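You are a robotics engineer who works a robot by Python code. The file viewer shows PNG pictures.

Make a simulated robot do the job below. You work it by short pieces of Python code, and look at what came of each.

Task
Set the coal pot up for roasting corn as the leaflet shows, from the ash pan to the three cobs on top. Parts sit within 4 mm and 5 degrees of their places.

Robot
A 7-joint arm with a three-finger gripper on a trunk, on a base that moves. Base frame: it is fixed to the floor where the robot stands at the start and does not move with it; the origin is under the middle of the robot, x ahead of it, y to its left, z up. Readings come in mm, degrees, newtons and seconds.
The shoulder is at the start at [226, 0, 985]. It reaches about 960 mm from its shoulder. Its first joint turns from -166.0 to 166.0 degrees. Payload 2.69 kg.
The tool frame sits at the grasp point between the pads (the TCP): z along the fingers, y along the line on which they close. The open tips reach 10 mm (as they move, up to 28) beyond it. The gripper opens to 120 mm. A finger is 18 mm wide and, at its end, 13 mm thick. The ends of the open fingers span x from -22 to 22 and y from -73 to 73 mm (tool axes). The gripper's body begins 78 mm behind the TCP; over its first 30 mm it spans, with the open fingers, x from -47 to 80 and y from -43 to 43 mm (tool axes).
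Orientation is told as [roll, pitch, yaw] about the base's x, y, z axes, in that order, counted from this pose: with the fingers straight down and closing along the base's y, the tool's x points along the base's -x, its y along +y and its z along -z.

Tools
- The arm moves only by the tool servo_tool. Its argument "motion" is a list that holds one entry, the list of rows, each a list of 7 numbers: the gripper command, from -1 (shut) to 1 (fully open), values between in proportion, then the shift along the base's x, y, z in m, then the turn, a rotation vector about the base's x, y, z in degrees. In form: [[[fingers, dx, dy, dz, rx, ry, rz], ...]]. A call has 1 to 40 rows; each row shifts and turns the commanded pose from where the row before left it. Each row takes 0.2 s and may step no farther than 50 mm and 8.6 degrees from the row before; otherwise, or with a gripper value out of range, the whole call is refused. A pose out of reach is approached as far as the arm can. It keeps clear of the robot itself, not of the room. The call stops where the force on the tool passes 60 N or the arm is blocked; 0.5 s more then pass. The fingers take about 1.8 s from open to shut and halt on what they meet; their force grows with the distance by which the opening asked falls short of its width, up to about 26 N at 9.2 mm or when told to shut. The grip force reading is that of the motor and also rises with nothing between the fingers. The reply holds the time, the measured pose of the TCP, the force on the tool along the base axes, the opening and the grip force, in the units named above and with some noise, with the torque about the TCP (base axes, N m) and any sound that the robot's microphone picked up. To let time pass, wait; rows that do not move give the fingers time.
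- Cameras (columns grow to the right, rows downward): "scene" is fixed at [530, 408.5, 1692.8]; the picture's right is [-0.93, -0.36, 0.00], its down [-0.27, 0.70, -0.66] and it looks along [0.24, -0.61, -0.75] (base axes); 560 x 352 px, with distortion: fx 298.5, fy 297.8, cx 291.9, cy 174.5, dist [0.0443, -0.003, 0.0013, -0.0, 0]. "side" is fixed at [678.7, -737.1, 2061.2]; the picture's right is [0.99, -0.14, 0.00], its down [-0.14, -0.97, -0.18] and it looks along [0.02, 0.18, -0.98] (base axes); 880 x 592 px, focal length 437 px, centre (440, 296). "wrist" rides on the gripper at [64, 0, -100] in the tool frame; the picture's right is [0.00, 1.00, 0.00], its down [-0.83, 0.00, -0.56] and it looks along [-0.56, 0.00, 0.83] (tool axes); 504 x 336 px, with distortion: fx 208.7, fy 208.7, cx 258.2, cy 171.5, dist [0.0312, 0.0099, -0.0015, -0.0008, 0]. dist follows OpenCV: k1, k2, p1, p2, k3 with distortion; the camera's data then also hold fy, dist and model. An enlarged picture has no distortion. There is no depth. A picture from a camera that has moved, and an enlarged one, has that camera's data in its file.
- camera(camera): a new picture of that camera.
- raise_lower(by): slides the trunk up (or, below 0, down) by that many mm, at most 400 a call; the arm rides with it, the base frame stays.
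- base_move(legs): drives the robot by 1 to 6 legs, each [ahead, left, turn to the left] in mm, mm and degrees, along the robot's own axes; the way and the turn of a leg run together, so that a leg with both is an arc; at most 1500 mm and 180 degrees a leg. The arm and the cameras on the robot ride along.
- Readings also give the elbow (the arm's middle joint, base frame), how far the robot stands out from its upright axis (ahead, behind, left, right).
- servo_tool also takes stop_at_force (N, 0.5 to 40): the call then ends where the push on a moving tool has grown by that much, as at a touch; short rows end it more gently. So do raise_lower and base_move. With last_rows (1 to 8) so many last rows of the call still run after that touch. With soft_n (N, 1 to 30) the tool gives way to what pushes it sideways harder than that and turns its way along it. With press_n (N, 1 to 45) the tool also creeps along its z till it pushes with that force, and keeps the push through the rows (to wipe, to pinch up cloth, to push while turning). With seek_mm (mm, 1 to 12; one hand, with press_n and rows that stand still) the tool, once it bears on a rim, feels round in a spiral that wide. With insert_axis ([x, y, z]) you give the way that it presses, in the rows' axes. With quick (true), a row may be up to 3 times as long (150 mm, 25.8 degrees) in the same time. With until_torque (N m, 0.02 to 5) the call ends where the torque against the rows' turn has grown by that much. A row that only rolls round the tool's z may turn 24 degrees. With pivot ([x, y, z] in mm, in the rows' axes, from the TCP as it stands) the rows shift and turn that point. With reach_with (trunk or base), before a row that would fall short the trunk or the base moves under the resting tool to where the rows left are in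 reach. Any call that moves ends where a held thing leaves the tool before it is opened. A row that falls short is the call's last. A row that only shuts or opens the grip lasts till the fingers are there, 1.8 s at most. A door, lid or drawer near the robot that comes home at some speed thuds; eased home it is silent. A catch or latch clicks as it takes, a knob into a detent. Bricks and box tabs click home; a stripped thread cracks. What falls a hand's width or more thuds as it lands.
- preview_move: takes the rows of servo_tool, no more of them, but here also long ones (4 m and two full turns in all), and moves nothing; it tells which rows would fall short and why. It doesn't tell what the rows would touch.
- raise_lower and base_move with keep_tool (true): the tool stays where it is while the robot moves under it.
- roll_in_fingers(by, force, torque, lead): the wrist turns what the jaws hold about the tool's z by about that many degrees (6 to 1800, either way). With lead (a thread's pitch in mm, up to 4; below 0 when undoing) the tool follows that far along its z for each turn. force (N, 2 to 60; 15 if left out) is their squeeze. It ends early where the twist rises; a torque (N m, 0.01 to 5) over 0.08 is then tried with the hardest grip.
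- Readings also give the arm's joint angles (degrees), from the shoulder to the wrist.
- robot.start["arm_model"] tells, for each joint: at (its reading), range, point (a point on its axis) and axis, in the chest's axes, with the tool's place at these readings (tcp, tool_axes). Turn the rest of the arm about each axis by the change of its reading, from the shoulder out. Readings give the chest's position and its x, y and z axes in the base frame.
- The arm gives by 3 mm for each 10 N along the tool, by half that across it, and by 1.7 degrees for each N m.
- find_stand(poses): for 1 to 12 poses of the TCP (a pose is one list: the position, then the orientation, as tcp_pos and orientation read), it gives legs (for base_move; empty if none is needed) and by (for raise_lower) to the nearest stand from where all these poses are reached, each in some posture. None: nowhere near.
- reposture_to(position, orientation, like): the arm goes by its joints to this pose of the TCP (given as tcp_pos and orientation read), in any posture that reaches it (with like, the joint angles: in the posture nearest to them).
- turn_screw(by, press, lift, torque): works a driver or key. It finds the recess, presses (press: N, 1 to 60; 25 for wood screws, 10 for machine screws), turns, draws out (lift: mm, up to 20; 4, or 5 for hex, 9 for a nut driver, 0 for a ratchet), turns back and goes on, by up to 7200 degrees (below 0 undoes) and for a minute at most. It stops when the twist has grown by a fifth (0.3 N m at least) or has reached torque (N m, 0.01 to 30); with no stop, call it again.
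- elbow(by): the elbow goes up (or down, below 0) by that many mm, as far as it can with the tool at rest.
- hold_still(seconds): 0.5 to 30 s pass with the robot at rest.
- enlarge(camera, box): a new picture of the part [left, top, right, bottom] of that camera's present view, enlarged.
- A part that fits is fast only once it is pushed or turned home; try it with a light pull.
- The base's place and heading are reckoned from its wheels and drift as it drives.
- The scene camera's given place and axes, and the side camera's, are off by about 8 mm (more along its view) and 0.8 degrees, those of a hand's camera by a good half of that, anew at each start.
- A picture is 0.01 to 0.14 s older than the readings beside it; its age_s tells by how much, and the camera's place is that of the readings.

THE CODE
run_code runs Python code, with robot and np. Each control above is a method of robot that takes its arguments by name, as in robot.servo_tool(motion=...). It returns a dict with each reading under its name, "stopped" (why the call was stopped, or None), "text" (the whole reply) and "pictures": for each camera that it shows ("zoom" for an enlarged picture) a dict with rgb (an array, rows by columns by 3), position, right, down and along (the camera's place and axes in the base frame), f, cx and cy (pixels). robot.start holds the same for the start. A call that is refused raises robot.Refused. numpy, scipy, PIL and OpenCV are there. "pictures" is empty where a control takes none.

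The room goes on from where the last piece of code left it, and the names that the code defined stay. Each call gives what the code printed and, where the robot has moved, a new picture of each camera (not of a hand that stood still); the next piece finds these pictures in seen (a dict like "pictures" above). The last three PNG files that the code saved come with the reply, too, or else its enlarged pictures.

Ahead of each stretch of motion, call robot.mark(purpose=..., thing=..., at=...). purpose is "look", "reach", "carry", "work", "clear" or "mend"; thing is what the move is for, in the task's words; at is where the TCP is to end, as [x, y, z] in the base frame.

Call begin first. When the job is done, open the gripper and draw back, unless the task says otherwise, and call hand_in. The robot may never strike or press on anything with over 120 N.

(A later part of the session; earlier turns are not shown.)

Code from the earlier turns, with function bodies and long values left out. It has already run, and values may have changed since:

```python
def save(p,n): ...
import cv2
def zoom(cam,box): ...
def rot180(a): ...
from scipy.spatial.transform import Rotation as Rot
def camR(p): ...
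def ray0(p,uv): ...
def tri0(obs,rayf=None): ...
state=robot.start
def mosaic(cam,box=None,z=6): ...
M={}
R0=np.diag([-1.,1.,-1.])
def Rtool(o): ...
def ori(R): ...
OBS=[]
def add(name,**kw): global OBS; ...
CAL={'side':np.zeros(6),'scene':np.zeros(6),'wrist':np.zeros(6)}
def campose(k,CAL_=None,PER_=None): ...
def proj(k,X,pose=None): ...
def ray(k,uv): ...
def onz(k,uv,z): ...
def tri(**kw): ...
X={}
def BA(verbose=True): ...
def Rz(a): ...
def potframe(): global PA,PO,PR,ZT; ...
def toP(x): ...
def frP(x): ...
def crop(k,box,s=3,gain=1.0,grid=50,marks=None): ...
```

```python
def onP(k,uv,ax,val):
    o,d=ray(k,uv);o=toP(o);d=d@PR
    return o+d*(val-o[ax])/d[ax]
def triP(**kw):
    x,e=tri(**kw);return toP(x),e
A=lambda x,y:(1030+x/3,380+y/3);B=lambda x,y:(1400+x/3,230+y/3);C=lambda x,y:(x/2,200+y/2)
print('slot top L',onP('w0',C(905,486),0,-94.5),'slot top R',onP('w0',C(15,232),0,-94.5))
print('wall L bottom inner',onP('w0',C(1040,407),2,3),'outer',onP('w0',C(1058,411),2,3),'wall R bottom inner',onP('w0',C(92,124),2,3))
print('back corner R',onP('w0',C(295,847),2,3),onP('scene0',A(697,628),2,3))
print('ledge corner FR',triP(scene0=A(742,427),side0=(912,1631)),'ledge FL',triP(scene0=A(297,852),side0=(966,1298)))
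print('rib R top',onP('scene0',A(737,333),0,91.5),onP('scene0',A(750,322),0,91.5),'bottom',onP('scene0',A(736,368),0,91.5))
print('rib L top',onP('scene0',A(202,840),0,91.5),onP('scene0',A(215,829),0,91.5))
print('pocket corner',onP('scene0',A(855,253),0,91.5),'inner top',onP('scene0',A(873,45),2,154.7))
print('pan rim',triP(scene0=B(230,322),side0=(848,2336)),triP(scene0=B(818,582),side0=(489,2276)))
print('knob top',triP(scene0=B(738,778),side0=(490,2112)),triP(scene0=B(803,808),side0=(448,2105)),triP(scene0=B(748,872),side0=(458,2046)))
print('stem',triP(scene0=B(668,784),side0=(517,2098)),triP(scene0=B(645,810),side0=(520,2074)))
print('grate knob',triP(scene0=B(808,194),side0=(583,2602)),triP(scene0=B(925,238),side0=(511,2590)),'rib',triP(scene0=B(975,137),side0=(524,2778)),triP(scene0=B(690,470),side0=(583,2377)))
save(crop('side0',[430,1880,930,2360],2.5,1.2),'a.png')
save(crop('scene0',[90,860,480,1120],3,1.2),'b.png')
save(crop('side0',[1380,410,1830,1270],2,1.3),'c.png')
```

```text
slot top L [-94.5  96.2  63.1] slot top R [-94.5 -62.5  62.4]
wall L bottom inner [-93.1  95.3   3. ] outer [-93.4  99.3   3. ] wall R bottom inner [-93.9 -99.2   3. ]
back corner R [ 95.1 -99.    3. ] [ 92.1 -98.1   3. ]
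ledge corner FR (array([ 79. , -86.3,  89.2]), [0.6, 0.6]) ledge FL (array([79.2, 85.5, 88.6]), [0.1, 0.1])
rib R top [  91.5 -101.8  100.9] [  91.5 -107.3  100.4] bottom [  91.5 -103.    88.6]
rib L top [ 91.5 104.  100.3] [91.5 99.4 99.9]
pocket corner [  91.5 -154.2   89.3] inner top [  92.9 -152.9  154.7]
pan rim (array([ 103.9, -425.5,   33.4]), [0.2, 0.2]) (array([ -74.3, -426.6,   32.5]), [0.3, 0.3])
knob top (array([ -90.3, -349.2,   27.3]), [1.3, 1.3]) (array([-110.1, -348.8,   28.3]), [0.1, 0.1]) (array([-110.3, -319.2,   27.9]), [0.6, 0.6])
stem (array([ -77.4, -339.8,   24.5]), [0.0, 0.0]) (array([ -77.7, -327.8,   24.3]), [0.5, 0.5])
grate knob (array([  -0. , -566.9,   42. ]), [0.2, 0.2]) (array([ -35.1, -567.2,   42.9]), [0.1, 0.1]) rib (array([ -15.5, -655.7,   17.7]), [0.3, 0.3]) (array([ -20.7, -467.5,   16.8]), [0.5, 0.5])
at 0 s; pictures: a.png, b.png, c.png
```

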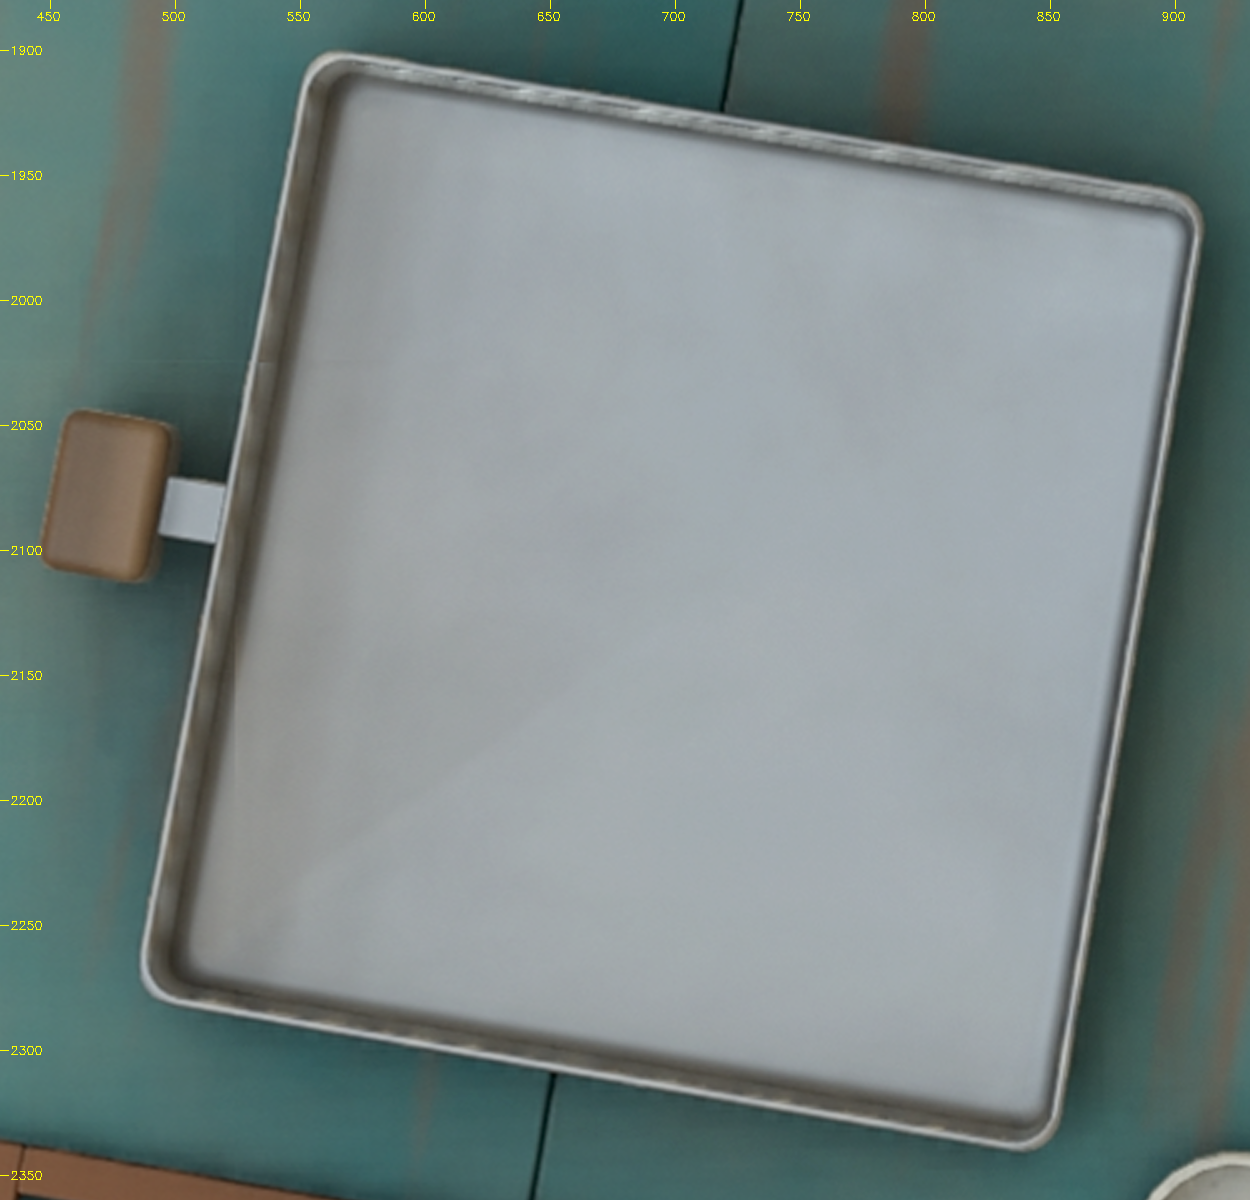

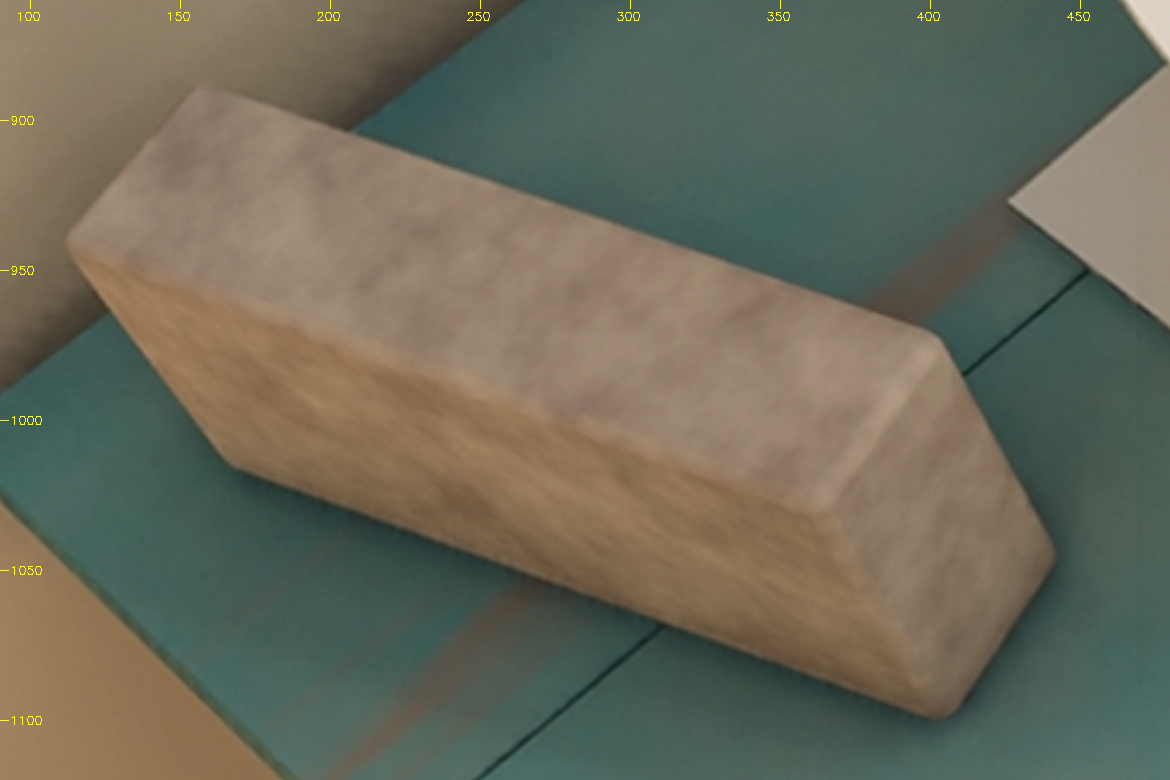

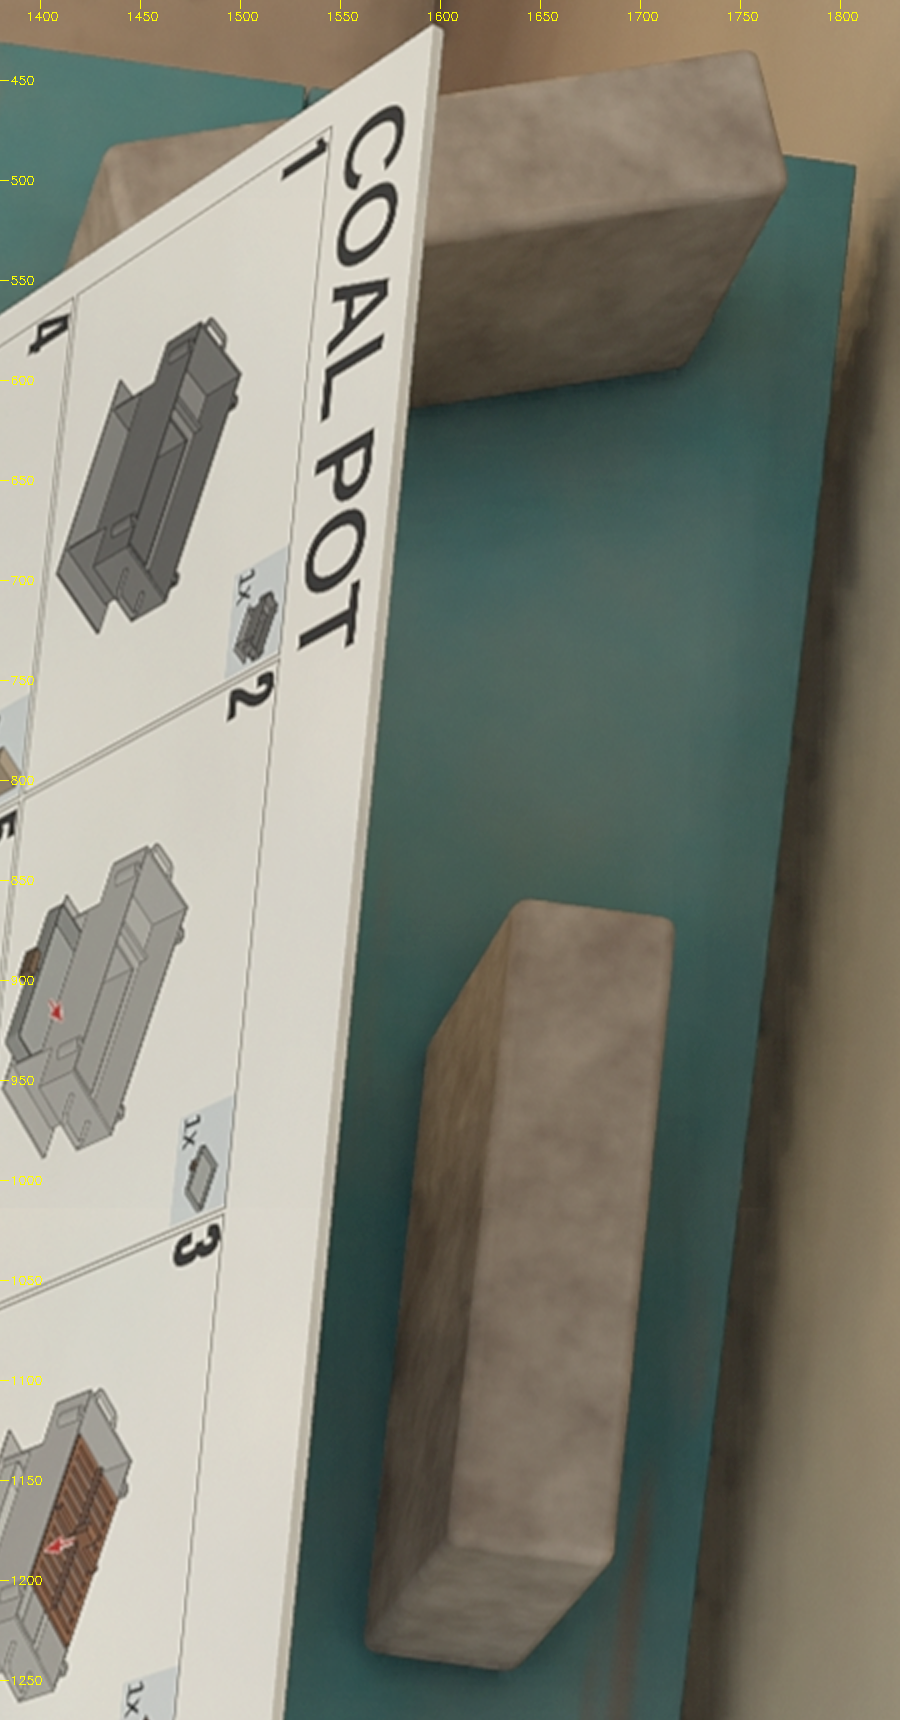

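```python
A=lambda x,y:(430+x/2.5,1880+y/2.5);B=lambda x,y:(90+x/3,860+y/3);C=lambda x,y:(1380+x/2,410+y/2)
print('pan edges',[onP('side0',A(*q),2,32.5) for q in [(400,60),(1100,174),(1195,280),(1066,1080),(960,1140),(230,1015),(148,900),(292,140)]])
print('knob',[onP('side0',A(*q),2,26) for q in [(115,412),(88,577),(51,490),(166,500)]])
print('brick1 top',triP(scene0=B(64,240),side0=C(755,48)),triP(scene0=B(203,83),side0=C(788,188)),triP(scene0=B(820,512),side0=C(103,146)))
print('brick1 bottom',[onP('scene0',B(*q),2,0) for q in [(228,466),(945,724),(1060,553)]],onP('side0',C(686,367),2,0))
print('brick2 bottom',[onP('side0',C(*q),2,0) for q in [(364,1650),(512,1672),(428,1048)]])
for h in (85,88,91):print('brick2 top',[onP('side0',C(*q),2,h) for q in [(452,1540),(612,1563),(515,897),(677,918)]])
print('leaflet feet',[onP('side0',q,2,0) for q in [(1195,692),(1108,1425),(1473,1472)]],onP('scene0',(427,927),2,0))
print('wall-floor',onP('side0',(1621,219),2,-ZT),onP('side0',(1597,420),2,-ZT),onP('side0',(290,36),2,-ZT),onP('scene0',(420,1381),2,-ZT),onP('scene0',(70,1722),2,-ZT))
print('grill feet',[onP('side0',q,2,0) for q in [(720,853),(1099,899),(781,463)]],[onP('scene0',q,2,0) for q in [(1095,1160),(827,979),(815,1513),(537,1278)]],onP('w0',(1021,546),2,0))
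print('bars near top',[triP(side0=a,w0=b) for a,b in [((705,768),(1027,629)),((727,627),(1202,674)),((748,488),(1364,713))]])
print('bars far top',[triP(side0=a,w0=b) for a,b in [((1120,817),(919,945)),((1137,674),(1053,970)),((1153,533),(1184,993)),((1170,396),(1306,1015))]])
def ortho(k,u0,u1,v0,v1,z,s=3,gain=1.2,step=20):
    # image: right = -v, up = +u
    vv,uu=np.meshgrid(v1-(np.arange(int((v1-v0)*s))+.5)/s,u1-(np.arange(int((u1-u0)*s))+.5)/s)
    q=(proj(k,frP(np.stack([uu,vv,np.full_like(uu,z)],-1)))-0.5).astype(np.float32)
    im=cv2.remap((M[k] if isinstance(k,str) else k)['rgb'],q[...,0],q[...,1],cv2.INTER_CUBIC)
    im=np.clip(255*(im/255.)**(1/gain),0,255).astype(np.uint8)
    for v in range(int(np.ceil(v0/step))*step,int(v1),step):
        x=int((v1-v)*s);cv2.putText(im,str(v),(x-14,12),0,0.38,(255,255,0),1)
        for u in range(int(np.ceil(u0/step))*step,int(u1),step):
            cv2.drawMarker(im,(x,int((u1-u)*s)),(255,255,0),cv2.MARKER_CROSS,4,1)
    for u in range(int(np.ceil(u0/step))*step,int(u1),step): cv2.putText(im,str(u),(2,int((u1-u)*s)+4),0,0.38,(255,255,0),1)
    return im
save(ortho('side0',110,450,-700,-140,28),'a.png');save(ortho('scene0',110,450,-700,-140,28),'b.png')
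```

```text
pan edges [array([ -58.1, -239.3,   32.5]), array([  84.1, -238.7,   32.5]), array([ 106.2, -256.4,   32.5]), array([ 106.3, -413.6,   32.5]), array([  87.8, -428.2,   32.5]), array([ -57.1, -428.5,   32.5]), array([ -77.1, -409.5,   32.5]), array([ -76.6, -258.6,   32.5])]
knob [array([-102.4, -317.4,   26. ]), array([-101.6, -350.2,   26. ]), array([-112.1, -334.6,   26. ]), array([ -89.1, -332.8,   26. ])]
brick1 top (array([418.2, 625.3,  84.9]), [0.5, 0.5]) (array([431.4, 587. ,  83.4]), [0.6, 0.6]) (array([251.9, 570.4,  84.1]), [0.0, 0.0])
brick1 bottom [array([418.3, 625.8,   0. ]), array([253.2, 570.4,   0. ]), array([266.3, 531.5,   0. ])] [431.8 587.8   0. ]
brick2 bottom [array([387.4, 200.3,   0. ]), array([427.1, 200.6,   0. ]), array([384.3, 374. ,   0. ])]
brick2 top [array([387.3, 199.9,  85. ]), array([427.7, 200.4,  85. ]), array([383.3, 375.2,  85. ]), array([425. , 376.1,  85. ])]
brick2 top [array([386.7, 198.7,  88. ]), array([426.9, 199.1,  88. ]), array([382.6, 373.5,  88. ]), array([424.2, 374.4,  88. ])]
brick2 top [array([386. , 197.4,  91. ]), array([426.1, 197.9,  91. ]), array([381.9, 371.9,  91. ]), array([423.4, 372.8,  91. ])]
leaflet feet [array([148.8, 481.3,   0. ]), array([163.1,  57. ,   0. ]), array([356.7,  62.9,   0. ])] [343.7 483.5   0. ]
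wall-floor [ 485.  1419.6 -722.7] [ 486.9 1220.7 -722.7] [-716.8 1414.8 -722.7] [ 484.1  631.8 -722.7] [ 483.8  992.4 -722.7]
grill feet [array([-96. , 344.1,   0. ]), array([114.3, 350.8,   0. ]), array([-102.8,  583.4,    0. ])] [array([-95.1, 343.1,   0. ]), array([113.7, 351.4,   0. ]), array([-103.3,  586. ,    0. ]), array([105.8, 593. ,   0. ])] [-94.6 343.8   0. ]
bars near top [(array([-98.8, 343.1,  92.8]), [0.6, 0.6]), (array([-101.1,  423.7,   92.9]), [0.1, 0.1]), (array([-104. ,  504.1,   92.5]), [0.2, 0.2])]
bars far top [(array([117. , 352. ,  91.6]), [0.3, 0.3]), (array([113.9, 431.7,  92.5]), [0.0, 0.0]), (array([110.4, 513.1,  92.3]), [0.3, 0.3]), (array([107.8, 593.4,  92.1]), [0.2, 0.2])]
at 0 s; pictures: a.png, b.png
```

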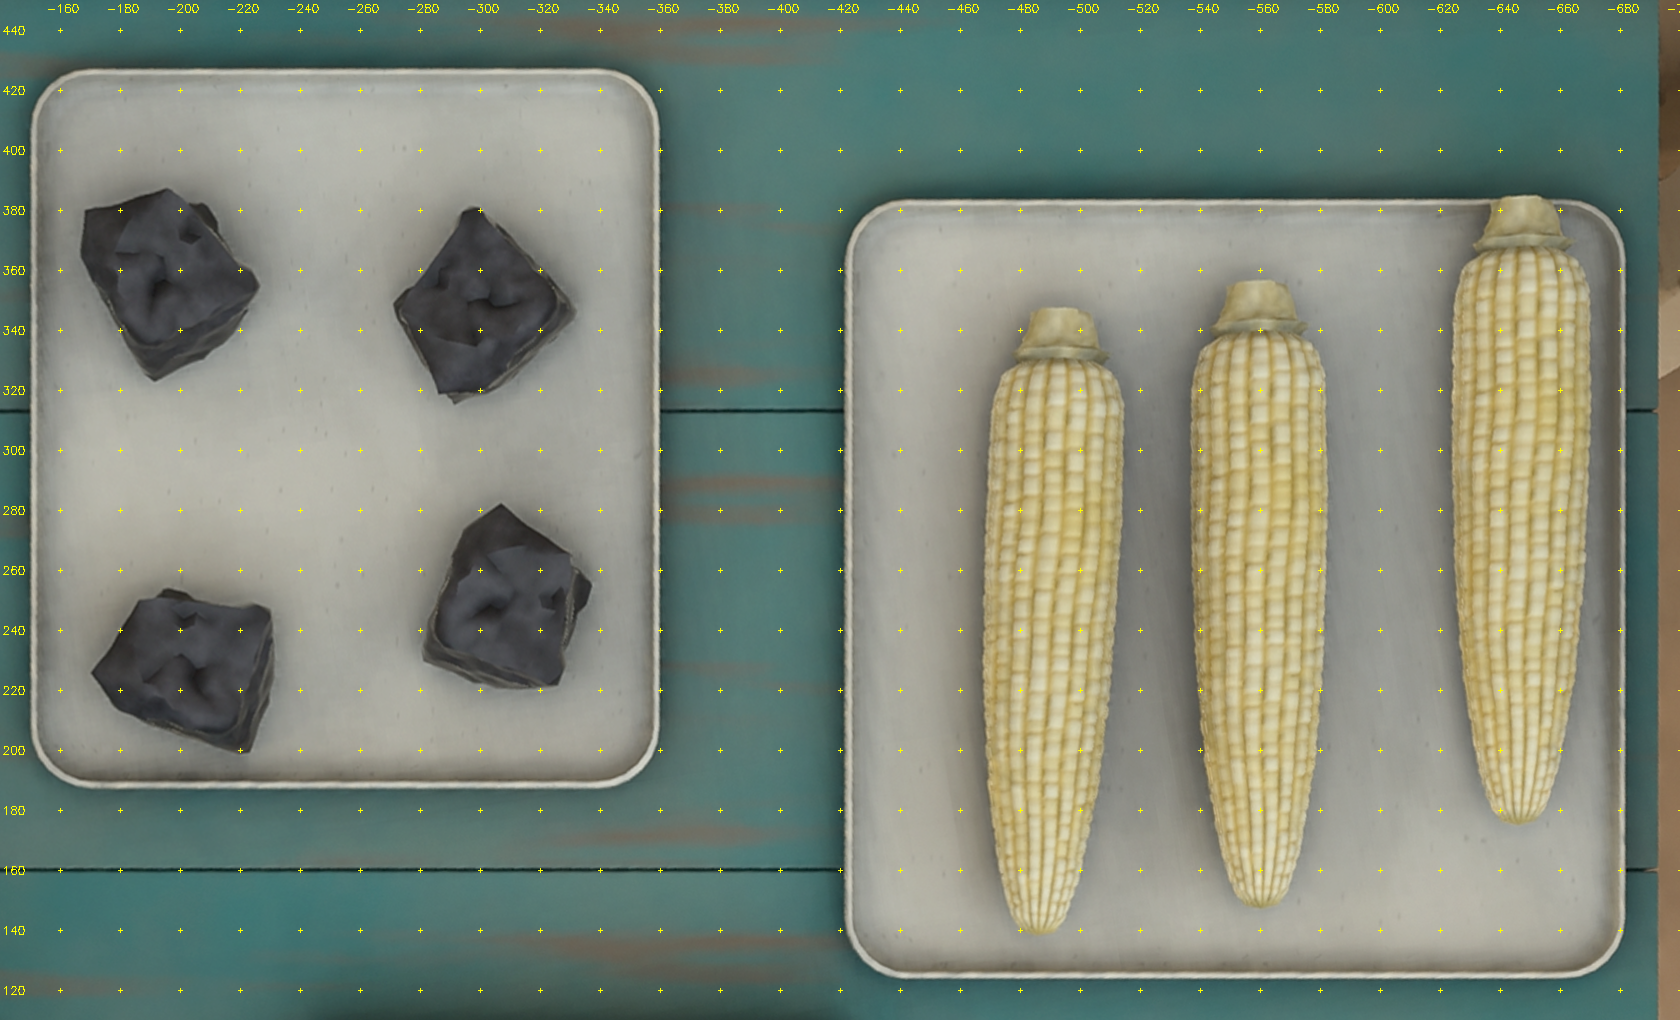

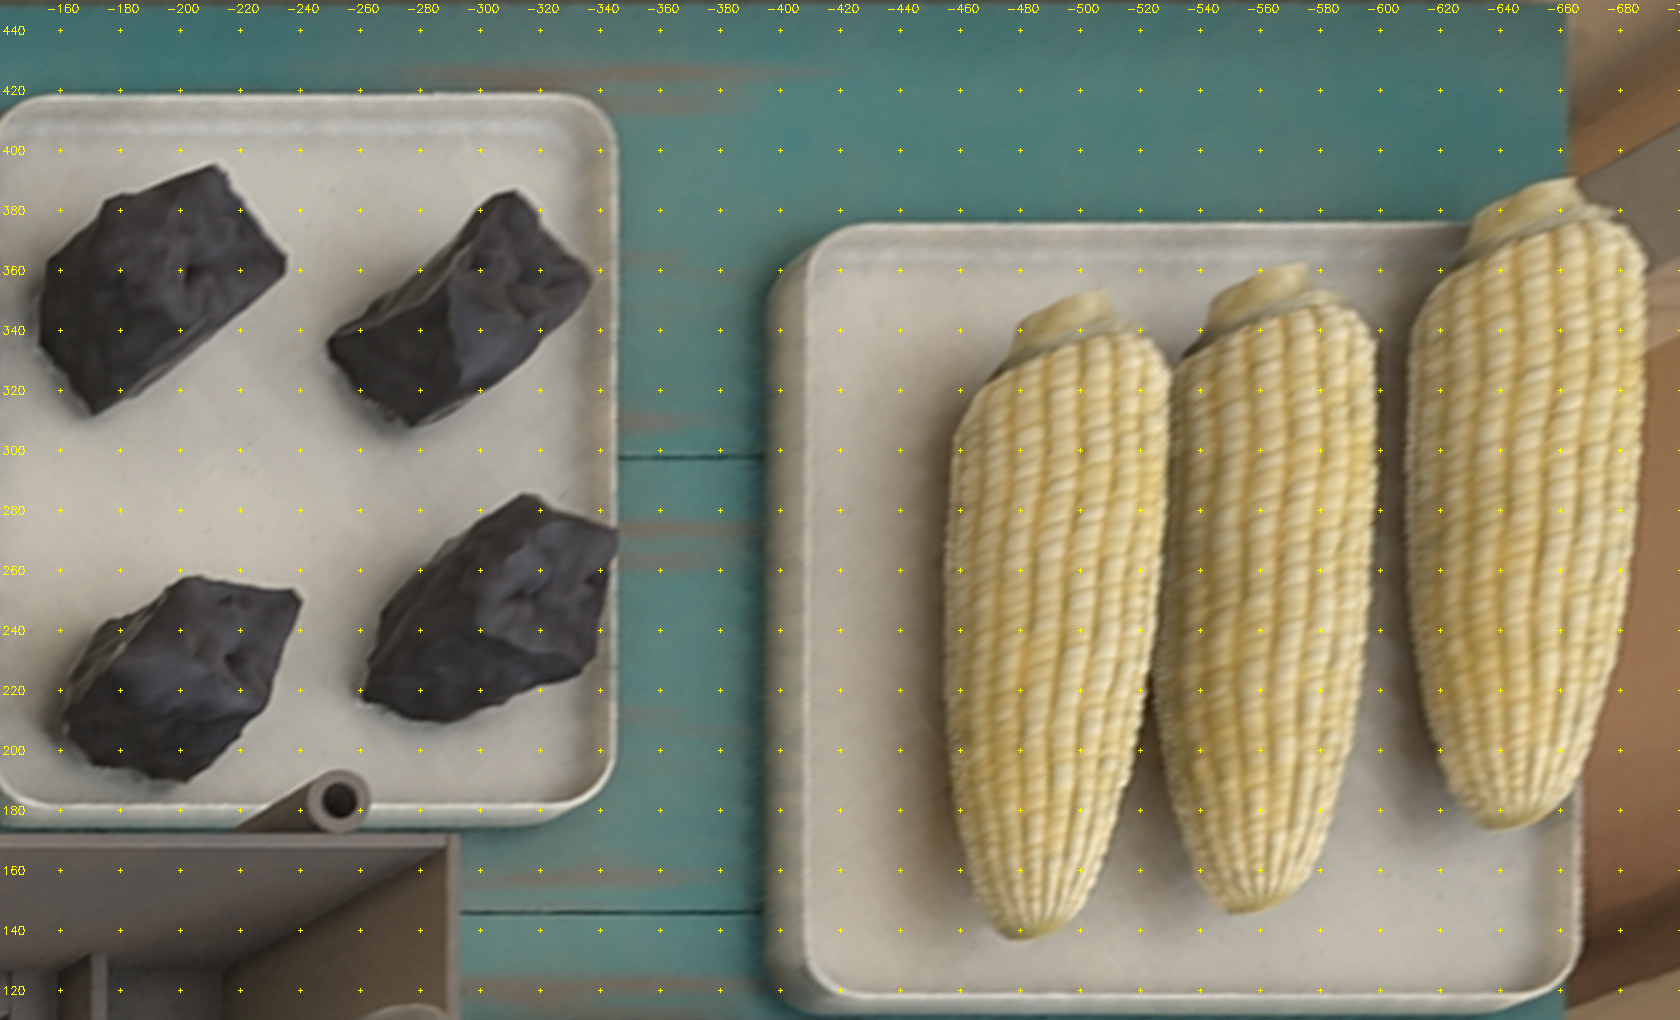

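```python
Lp=np.array([X[n] for n in ['L1','L2','L3','L4']])
ex=(X['L2']-X['L1']+X['L4']-X['L3']);ex/=np.linalg.norm(ex);ey=(X['L3']-X['L1']+X['L4']-X['L2']);ey-=ex*(ey@ex);ey/=np.linalg.norm(ey)
def leaf(k,x0,x1,y0,y1,s=8,gain=1.3):
    xx,yy=np.meshgrid(x0+(np.arange(int((x1-x0)*s))+.5)/s,y0+(np.arange(int((y1-y0)*s))+.5)/s)
    q=(proj(k,X['L4']+xx[...,None]*ex+yy[...,None]*ey)-.5).astype(np.float32)
    im=cv2.remap((M[k] if isinstance(k,str) else k)['rgb'],q[...,0],q[...,1],cv2.INTER_CUBIC)
    return np.clip(255*(im/255.)**(1/gain),0,255).astype(np.uint8)
def Z(cam,box): p=zoom(cam,box);p['cam']=cam;return p
p1=Z('scene',[272-22,172-14,272+22,172+14]);p2=Z('side',[496-30,231-20,496+30,231+20])
save(np.hstack([leaf(p1,10,125,5,90),leaf(p2,10,125,5,90)]),'a.png')
p3=Z('wrist',[190-30,268-20,190+30,268+20]);p4=Z('wrist',[200-30,233-20,200+30,233+20])
save(np.hstack([leaf(p3,-115,-20,-85,-5,9),leaf(p4,-115,-20,5,85,9)]),'b.png')
p5=Z('wrist',[128-30,260-20,128+30,260+20]);p6=Z('scene',[251-22,137-14,251+22,137+14])
save(np.hstack([leaf(p5,20,115,-85,-5,9),leaf(p6,20,115,-175,-95,9)]),'c.png')
```

```text
at 0 s; pictures: a.png, b.png, c.png
```

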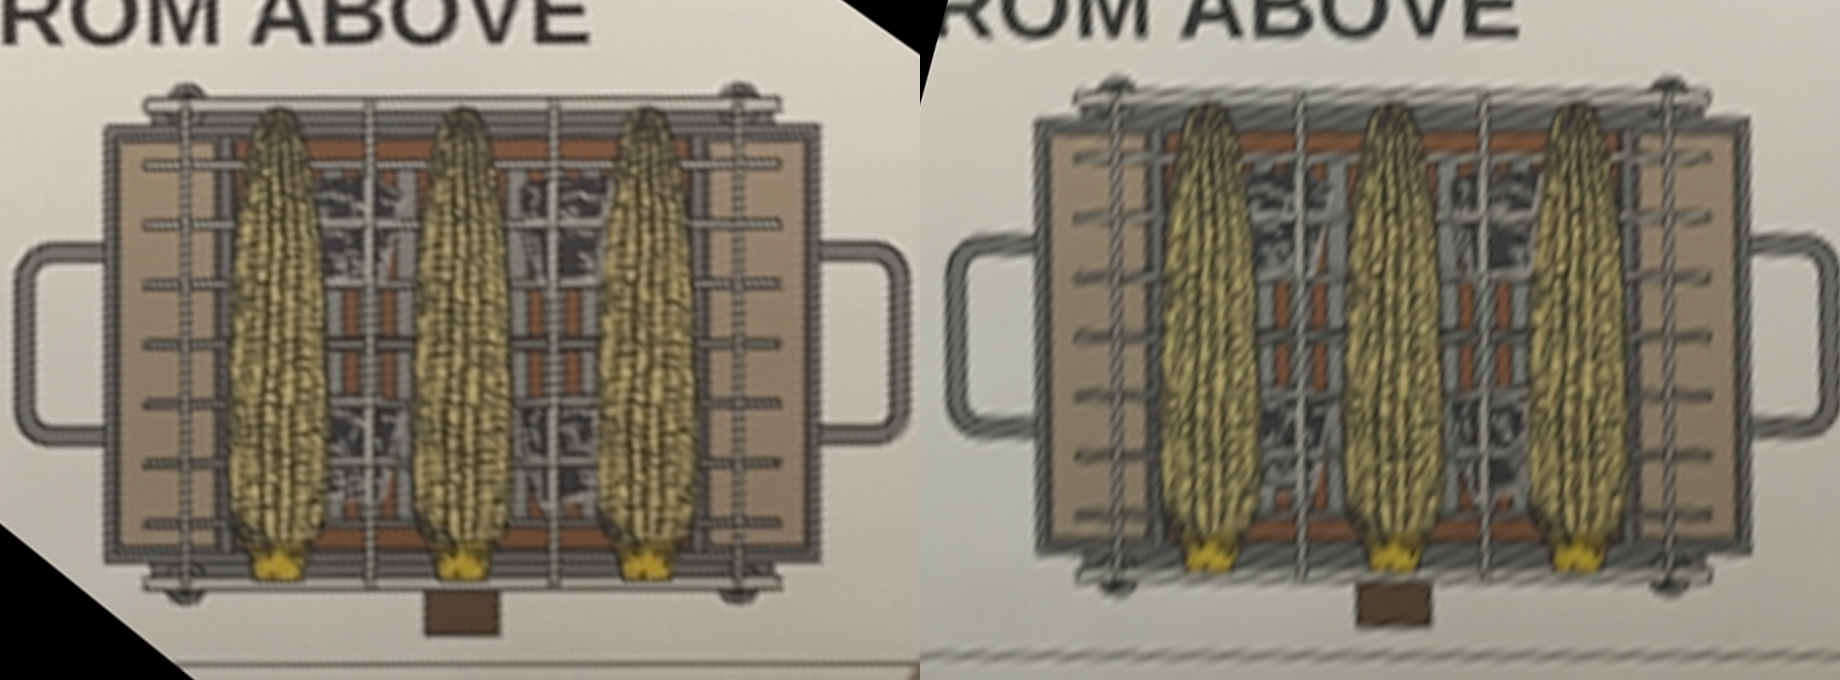

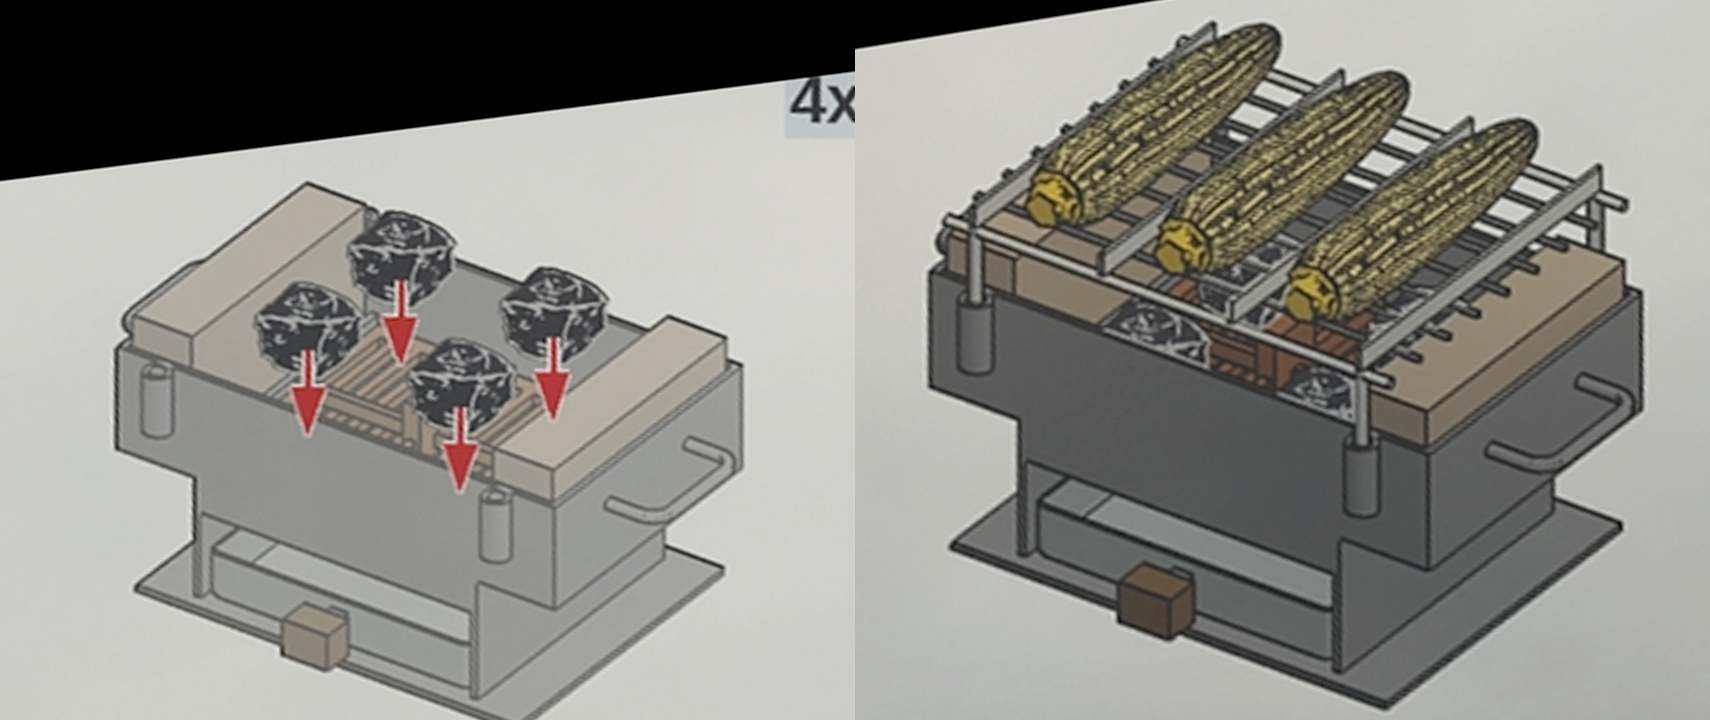

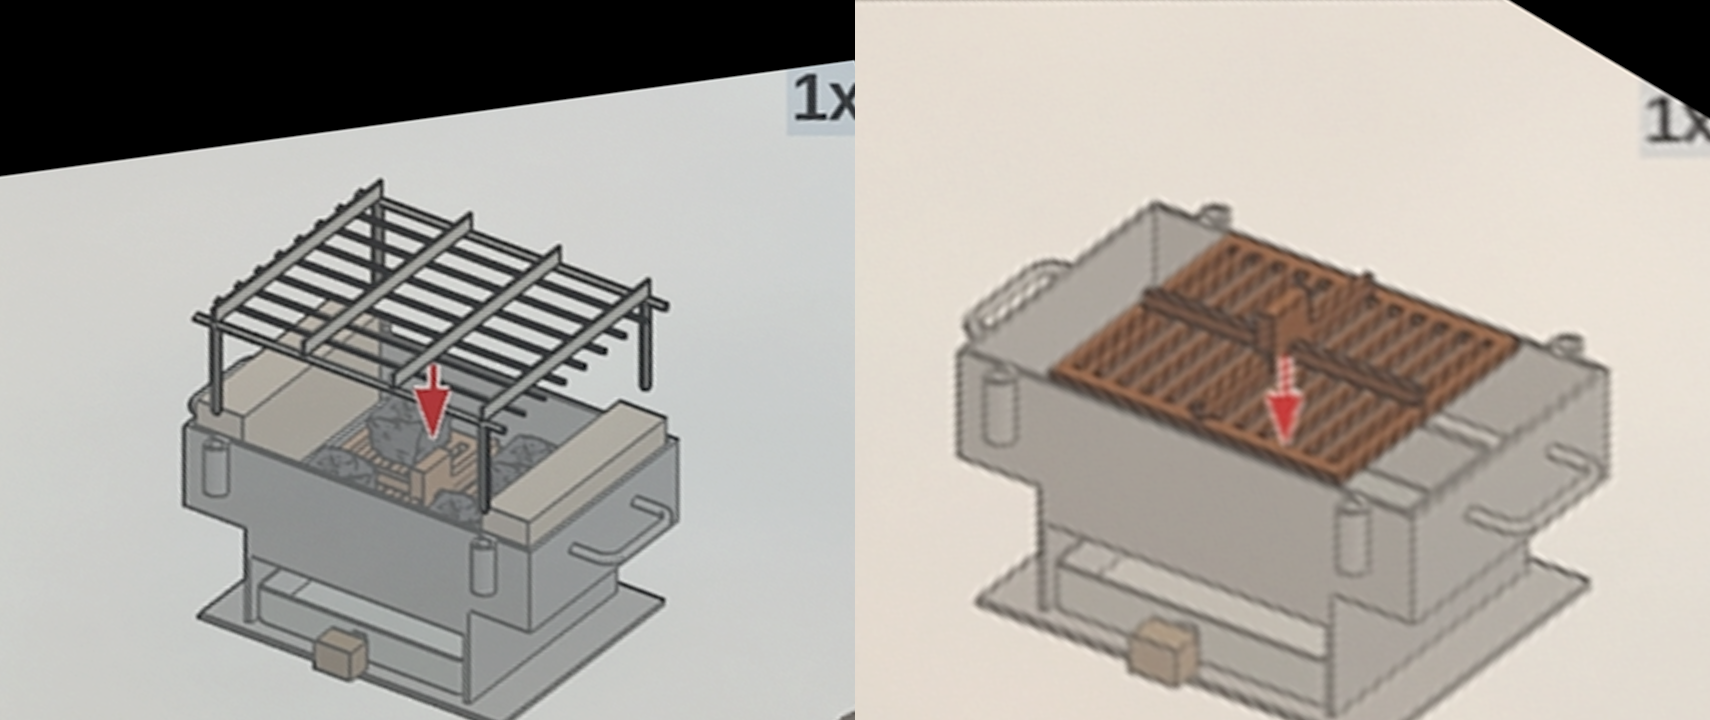

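```python
AM=robot.start['arm_model'];q_at=np.array(AM['at']);JP=np.array(AM['point']);JA=np.array(AM['axis']);JA/=np.linalg.norm(JA,axis=1)[:,None];JR=np.array(AM['range'])
def FK(q):
    R=np.eye(3);t=np.zeros(3);pts=[]
    for i in range(7):
        pts.append(R@JP[i]+t)
        Ri=Rot.from_rotvec(JA[i]*np.radians(q[i]-q_at[i])).as_matrix()
        t=t+R@(JP[i]-Ri@JP[i]);R=R@Ri
    return R@np.array(AM['tcp'])+t,R@np.array(AM['tool_axes']).T,np.array(pts)
for j4 in (2,10,20,30,45,60,90,130,147):
    q=q_at.copy();q[3]=j4;p,R,pts=FK(q);print(j4,np.linalg.norm(pts[5]-pts[1]).round(0),end='; ')
print();print(FK(np.zeros(7)))
def RP(yaw,tilt=0,roll=0):
    # tool orientation in pot frame; tilt>0: fingers lean toward heading
    return Rz(yaw)@Rot.from_euler('y',-tilt,degrees=True).as_matrix()@Rot.from_euler('x',roll,degrees=True).as_matrix()@R0
def rows_between(ps,g=1):
    rows=[]
    for (p0,Ra),(p1,Rb) in zip(ps[:-1],ps[1:]):
        rows.append([g]+list((p1-p0)/1000)+list(Rot.from_matrix(Rb@Ra.T).as_rotvec(degrees=True)))
    return [[[float(v) for v in r] for r in rows]]
cur=(np.array(state['tcp_pos']),Rtool(state['orientation']))
Rp=PR@RP(0,22)
ps=[cur]+[(frP(p),Rp) for p in [(-260,-100,200),(-140,-334,120),(-108,-334,35),(-330,-230,55),(-330,0,50),(-125,0,40)]]
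print(robot.preview_move(motion=rows_between(ps))['text'])
print(robot.find_stand(poses=[[float(v) for v in list(p)+list(ori(R))] for p,R in ps[2:]]))
print('feet',[onz('side0',q,0) for q in [(33,1140),(65,1490)]],toP(cur[0]),toP([226,0,985]))
```

```text
2 721.0; 10 723.0; 20 721.0; 30 714.0; 45 692.0; 60 659.0; 90 559.0; 130 368.0; 147 272.0; 
(array([ 100. ,   -0. , -955.5]), array([[-1., -0.,  0.],
       [-0.,  1., -0.],
       [-0., -0., -1.]]), array([[ 100. ,    0. ,  100. ],
       [ 100. ,    0. ,    0. ],
       [ 100. ,    0.1, -108. ],
       [ 135.3,    0.1, -360. ],
       [ 100. ,    0. , -475.2],
       [ 100. ,    0. , -720.1],
       [ 100. ,    0. , -790.1]]))
every row is in reach
{'stopped': None, 'text': 'legs: [[-225.0, -225.0, 0.0]]\nby: 0.0', 'legs': [[-225.0, -225.0, 0.0]], 'by': 0.0, 'pictures': {}}
feet [array([104.4, 154.8,   0. ]), array([ 104.1, -147.4,    0. ])] [-209.5  293.7  304.3] [-556.1  244.1  262.3]
at 0 s; pictures: scene, wrist, side
```

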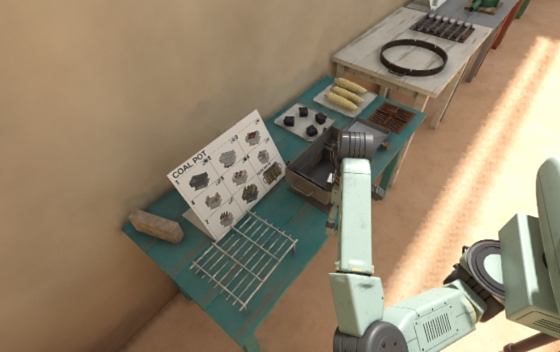

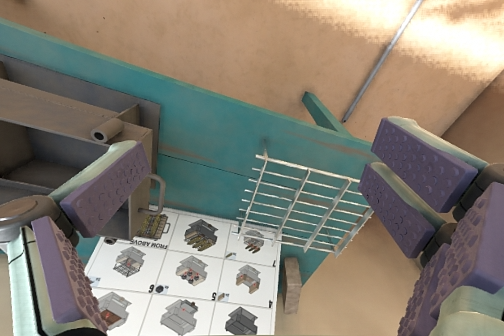

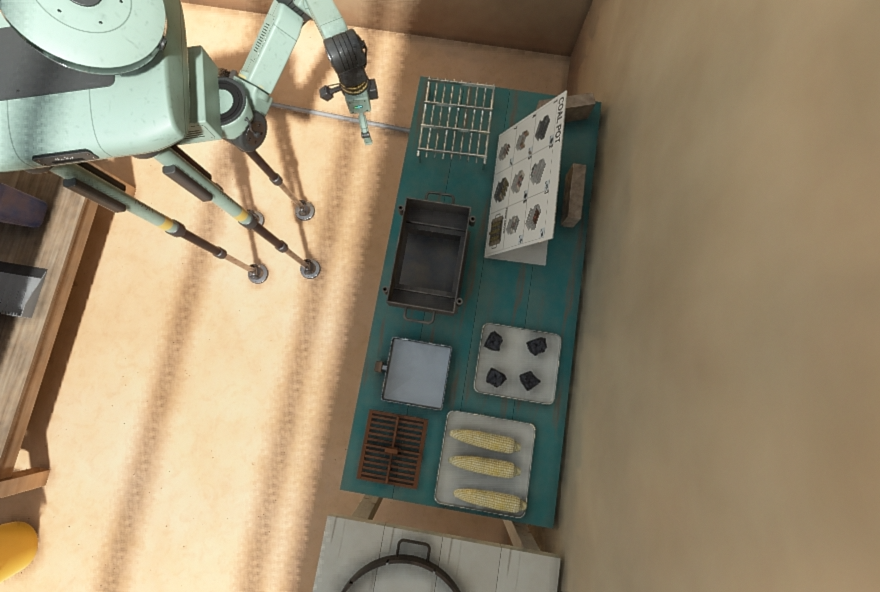

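```python
from scipy.spatial.transform import Slerp
# odometry correction: world = DR @ odo + Dt
DR=np.eye(3);Dt=np.zeros(3)
def odo2P(p,R=None):
    x=toP(DR@np.asarray(p,float)+Dt);return x if R is None else (x,PR.T@DR@R)
def P2odo(p,R=None):
    x=DR.T@(frP(p)-Dt);return x if R is None else (x,DR.T@PR@R)
def here(): return odo2P(state['tcp_pos'],Rtool(state['orientation']))
GAP=120
def plan(wps,gap=None,v=45,w=7.5,blend=40,start=None,gspan=(0,0.7),ramp=2.0):
    p0,Ra=start or here();ps=[np.array(p0,float)];Rs=[Ra]
    for x in wps:
        if isinstance(x,tuple) and len(x)==2: ps.append(np.array(x[0],float));Rs.append(x[1])
        else: ps.append(np.array(x,float));Rs.append(Rs[-1])
    ps=np.array(ps);rv=[Rot.from_matrix(b@a.T).as_rotvec(degrees=True) for a,b in zip(Rs[:-1],Rs[1:])]
    vs=np.broadcast_to(v,len(rv));bl=np.broadcast_to(blend,max(len(rv)-1,1))
    L=np.linalg.norm(np.diff(ps,axis=0),axis=1);T=np.maximum(np.maximum(L/vs,np.linalg.norm(rv,axis=1)/w),1e-3);K=np.r_[0,np.cumsum(T)]
    sl=Slerp(K,Rot.from_matrix(np.array(Rs)))
    lin=lambda t:np.array([np.interp(t,K,ps[:,i]) for i in range(3)])
    def pos(t):
        for i in range(1,len(K)-1):
            h=min(T[i-1]/2,T[i]/2,bl[i-1]/max(L[i-1]/T[i-1],L[i]/T[i],1e-6))
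            if abs(t-K[i])<h:
                s=(t-K[i]+h)/(2*h);return (1-s)**2*lin(K[i]-h)+2*s*(1-s)*ps[i]+s*s*lin(K[i]+h)
        return lin(t)
    n=int(np.ceil(K[-1]+min(ramp,K[-1]*2)));tt=np.linspace(0,n,n*20+1);rr=min(ramp,n/2)
    sp=np.clip(np.minimum(tt,n-tt)/max(rr,1e-6),0,1);c=np.r_[0,np.cumsum((sp[1:]+sp[:-1])/2)];ts=np.clip((c/c[-1]*K[-1])[::20],0,K[-1])
    path=[(pos(t),sl(t).as_matrix()) for t in ts]
    rows=rows_between([P2odo(*x) for x in path])[0]
    g1=GAP if gap is None else gap
    for i,r in enumerate(rows):
        s=np.clip(((i+1)/n-gspan[0])/max(gspan[1]-gspan[0],1e-6),0,1);r[0]=float((GAP+(g1-GAP)*s)/60-1)
    return rows,path
def show():
    p,R=here();print('P',p,np.round(ori(R),2).tolist(),'F',np.array(state['wrist_force'])@PR,'M',np.round(np.array(state['moment'])@PR,2).tolist(),'gap',state['finger_gap'],state['finger_force'],'q',state['joint angles'],'elbow',odo2P(state['elbow']),'stop',state['stopped'],[l for l in state['text'].split('\n') if l.split(':')[0] not in robot.start])
def upd(r):
    global state
    state=r;show();return r
def go(wps,gap=None,v=45,w=7.5,blend=40,gspan=(0,0.7),ramp=2.0,start=None,**kw):
    global GAP
    rows,path=plan(wps,gap,v,w,blend,start,gspan,ramp)
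    for i in range(0,len(rows),40):
        r=upd(robot.servo_tool(motion=[rows[i:i+40]],**kw))
        if r['stopped']: break
    if gap is not None: GAP=gap
    return r
def prev(wps,**kw):
    rows,path=plan(wps,**kw);print(len(rows),robot.preview_move(motion=[rows[:40]])['text'])
def grip(gap,n=1):
    global GAP
    GAP=gap;return upd(robot.servo_tool(motion=[[[gap/60-1,0,0,0,0,0,0]]*n]))
def mark(purpose,thing,p): robot.mark(purpose=purpose,thing=thing,at=[float(v) for v in P2odo(p)])
def snap(k,box=None,z=3,cam='wrist'):
    M[k]=mosaic(cam,box,z);M[k]['state']={a:b for a,b in state.items() if a!='pictures'}
    if cam=='wrist':
        Rt=Rtool(state['orientation']);print(k,M[k]['rgb'].shape,'cam in tool',(M[k]['position']-state['tcp_pos'])@Rt,np.round(Rt.T@camR(M[k]),4).T.tolist())
    return M[k]
mark('reach','ash pan',(-108,-334,35))
go([((-225,-20,255),RP(0,12))])
save(snap('w1'),'a.png')
```

```text
P [-225.9  -20.5  254.7] [0.1, -11.9, 0.25] F [-0.7  1.   1.5] M [0.04, 0.05, 0.02] gap 119.9 0.1 q [-3.9, 113.5, 68.2, 114.9, 71.3, 100.2, 81.4] elbow [-242.1  333.2  417.8] stop None ["joints allow a turn about the tool's z of: [90.0, -250.0]"]
w1 (987, 1470, 3) cam in tool [ 63.8  -0.7 -99.8] [[0.0047, 1.0, 0.0005], [-0.8305, 0.0042, -0.557], [-0.557, 0.0022, 0.8305]]
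at 2 s; pictures: scene, wrist, side, a.png
```

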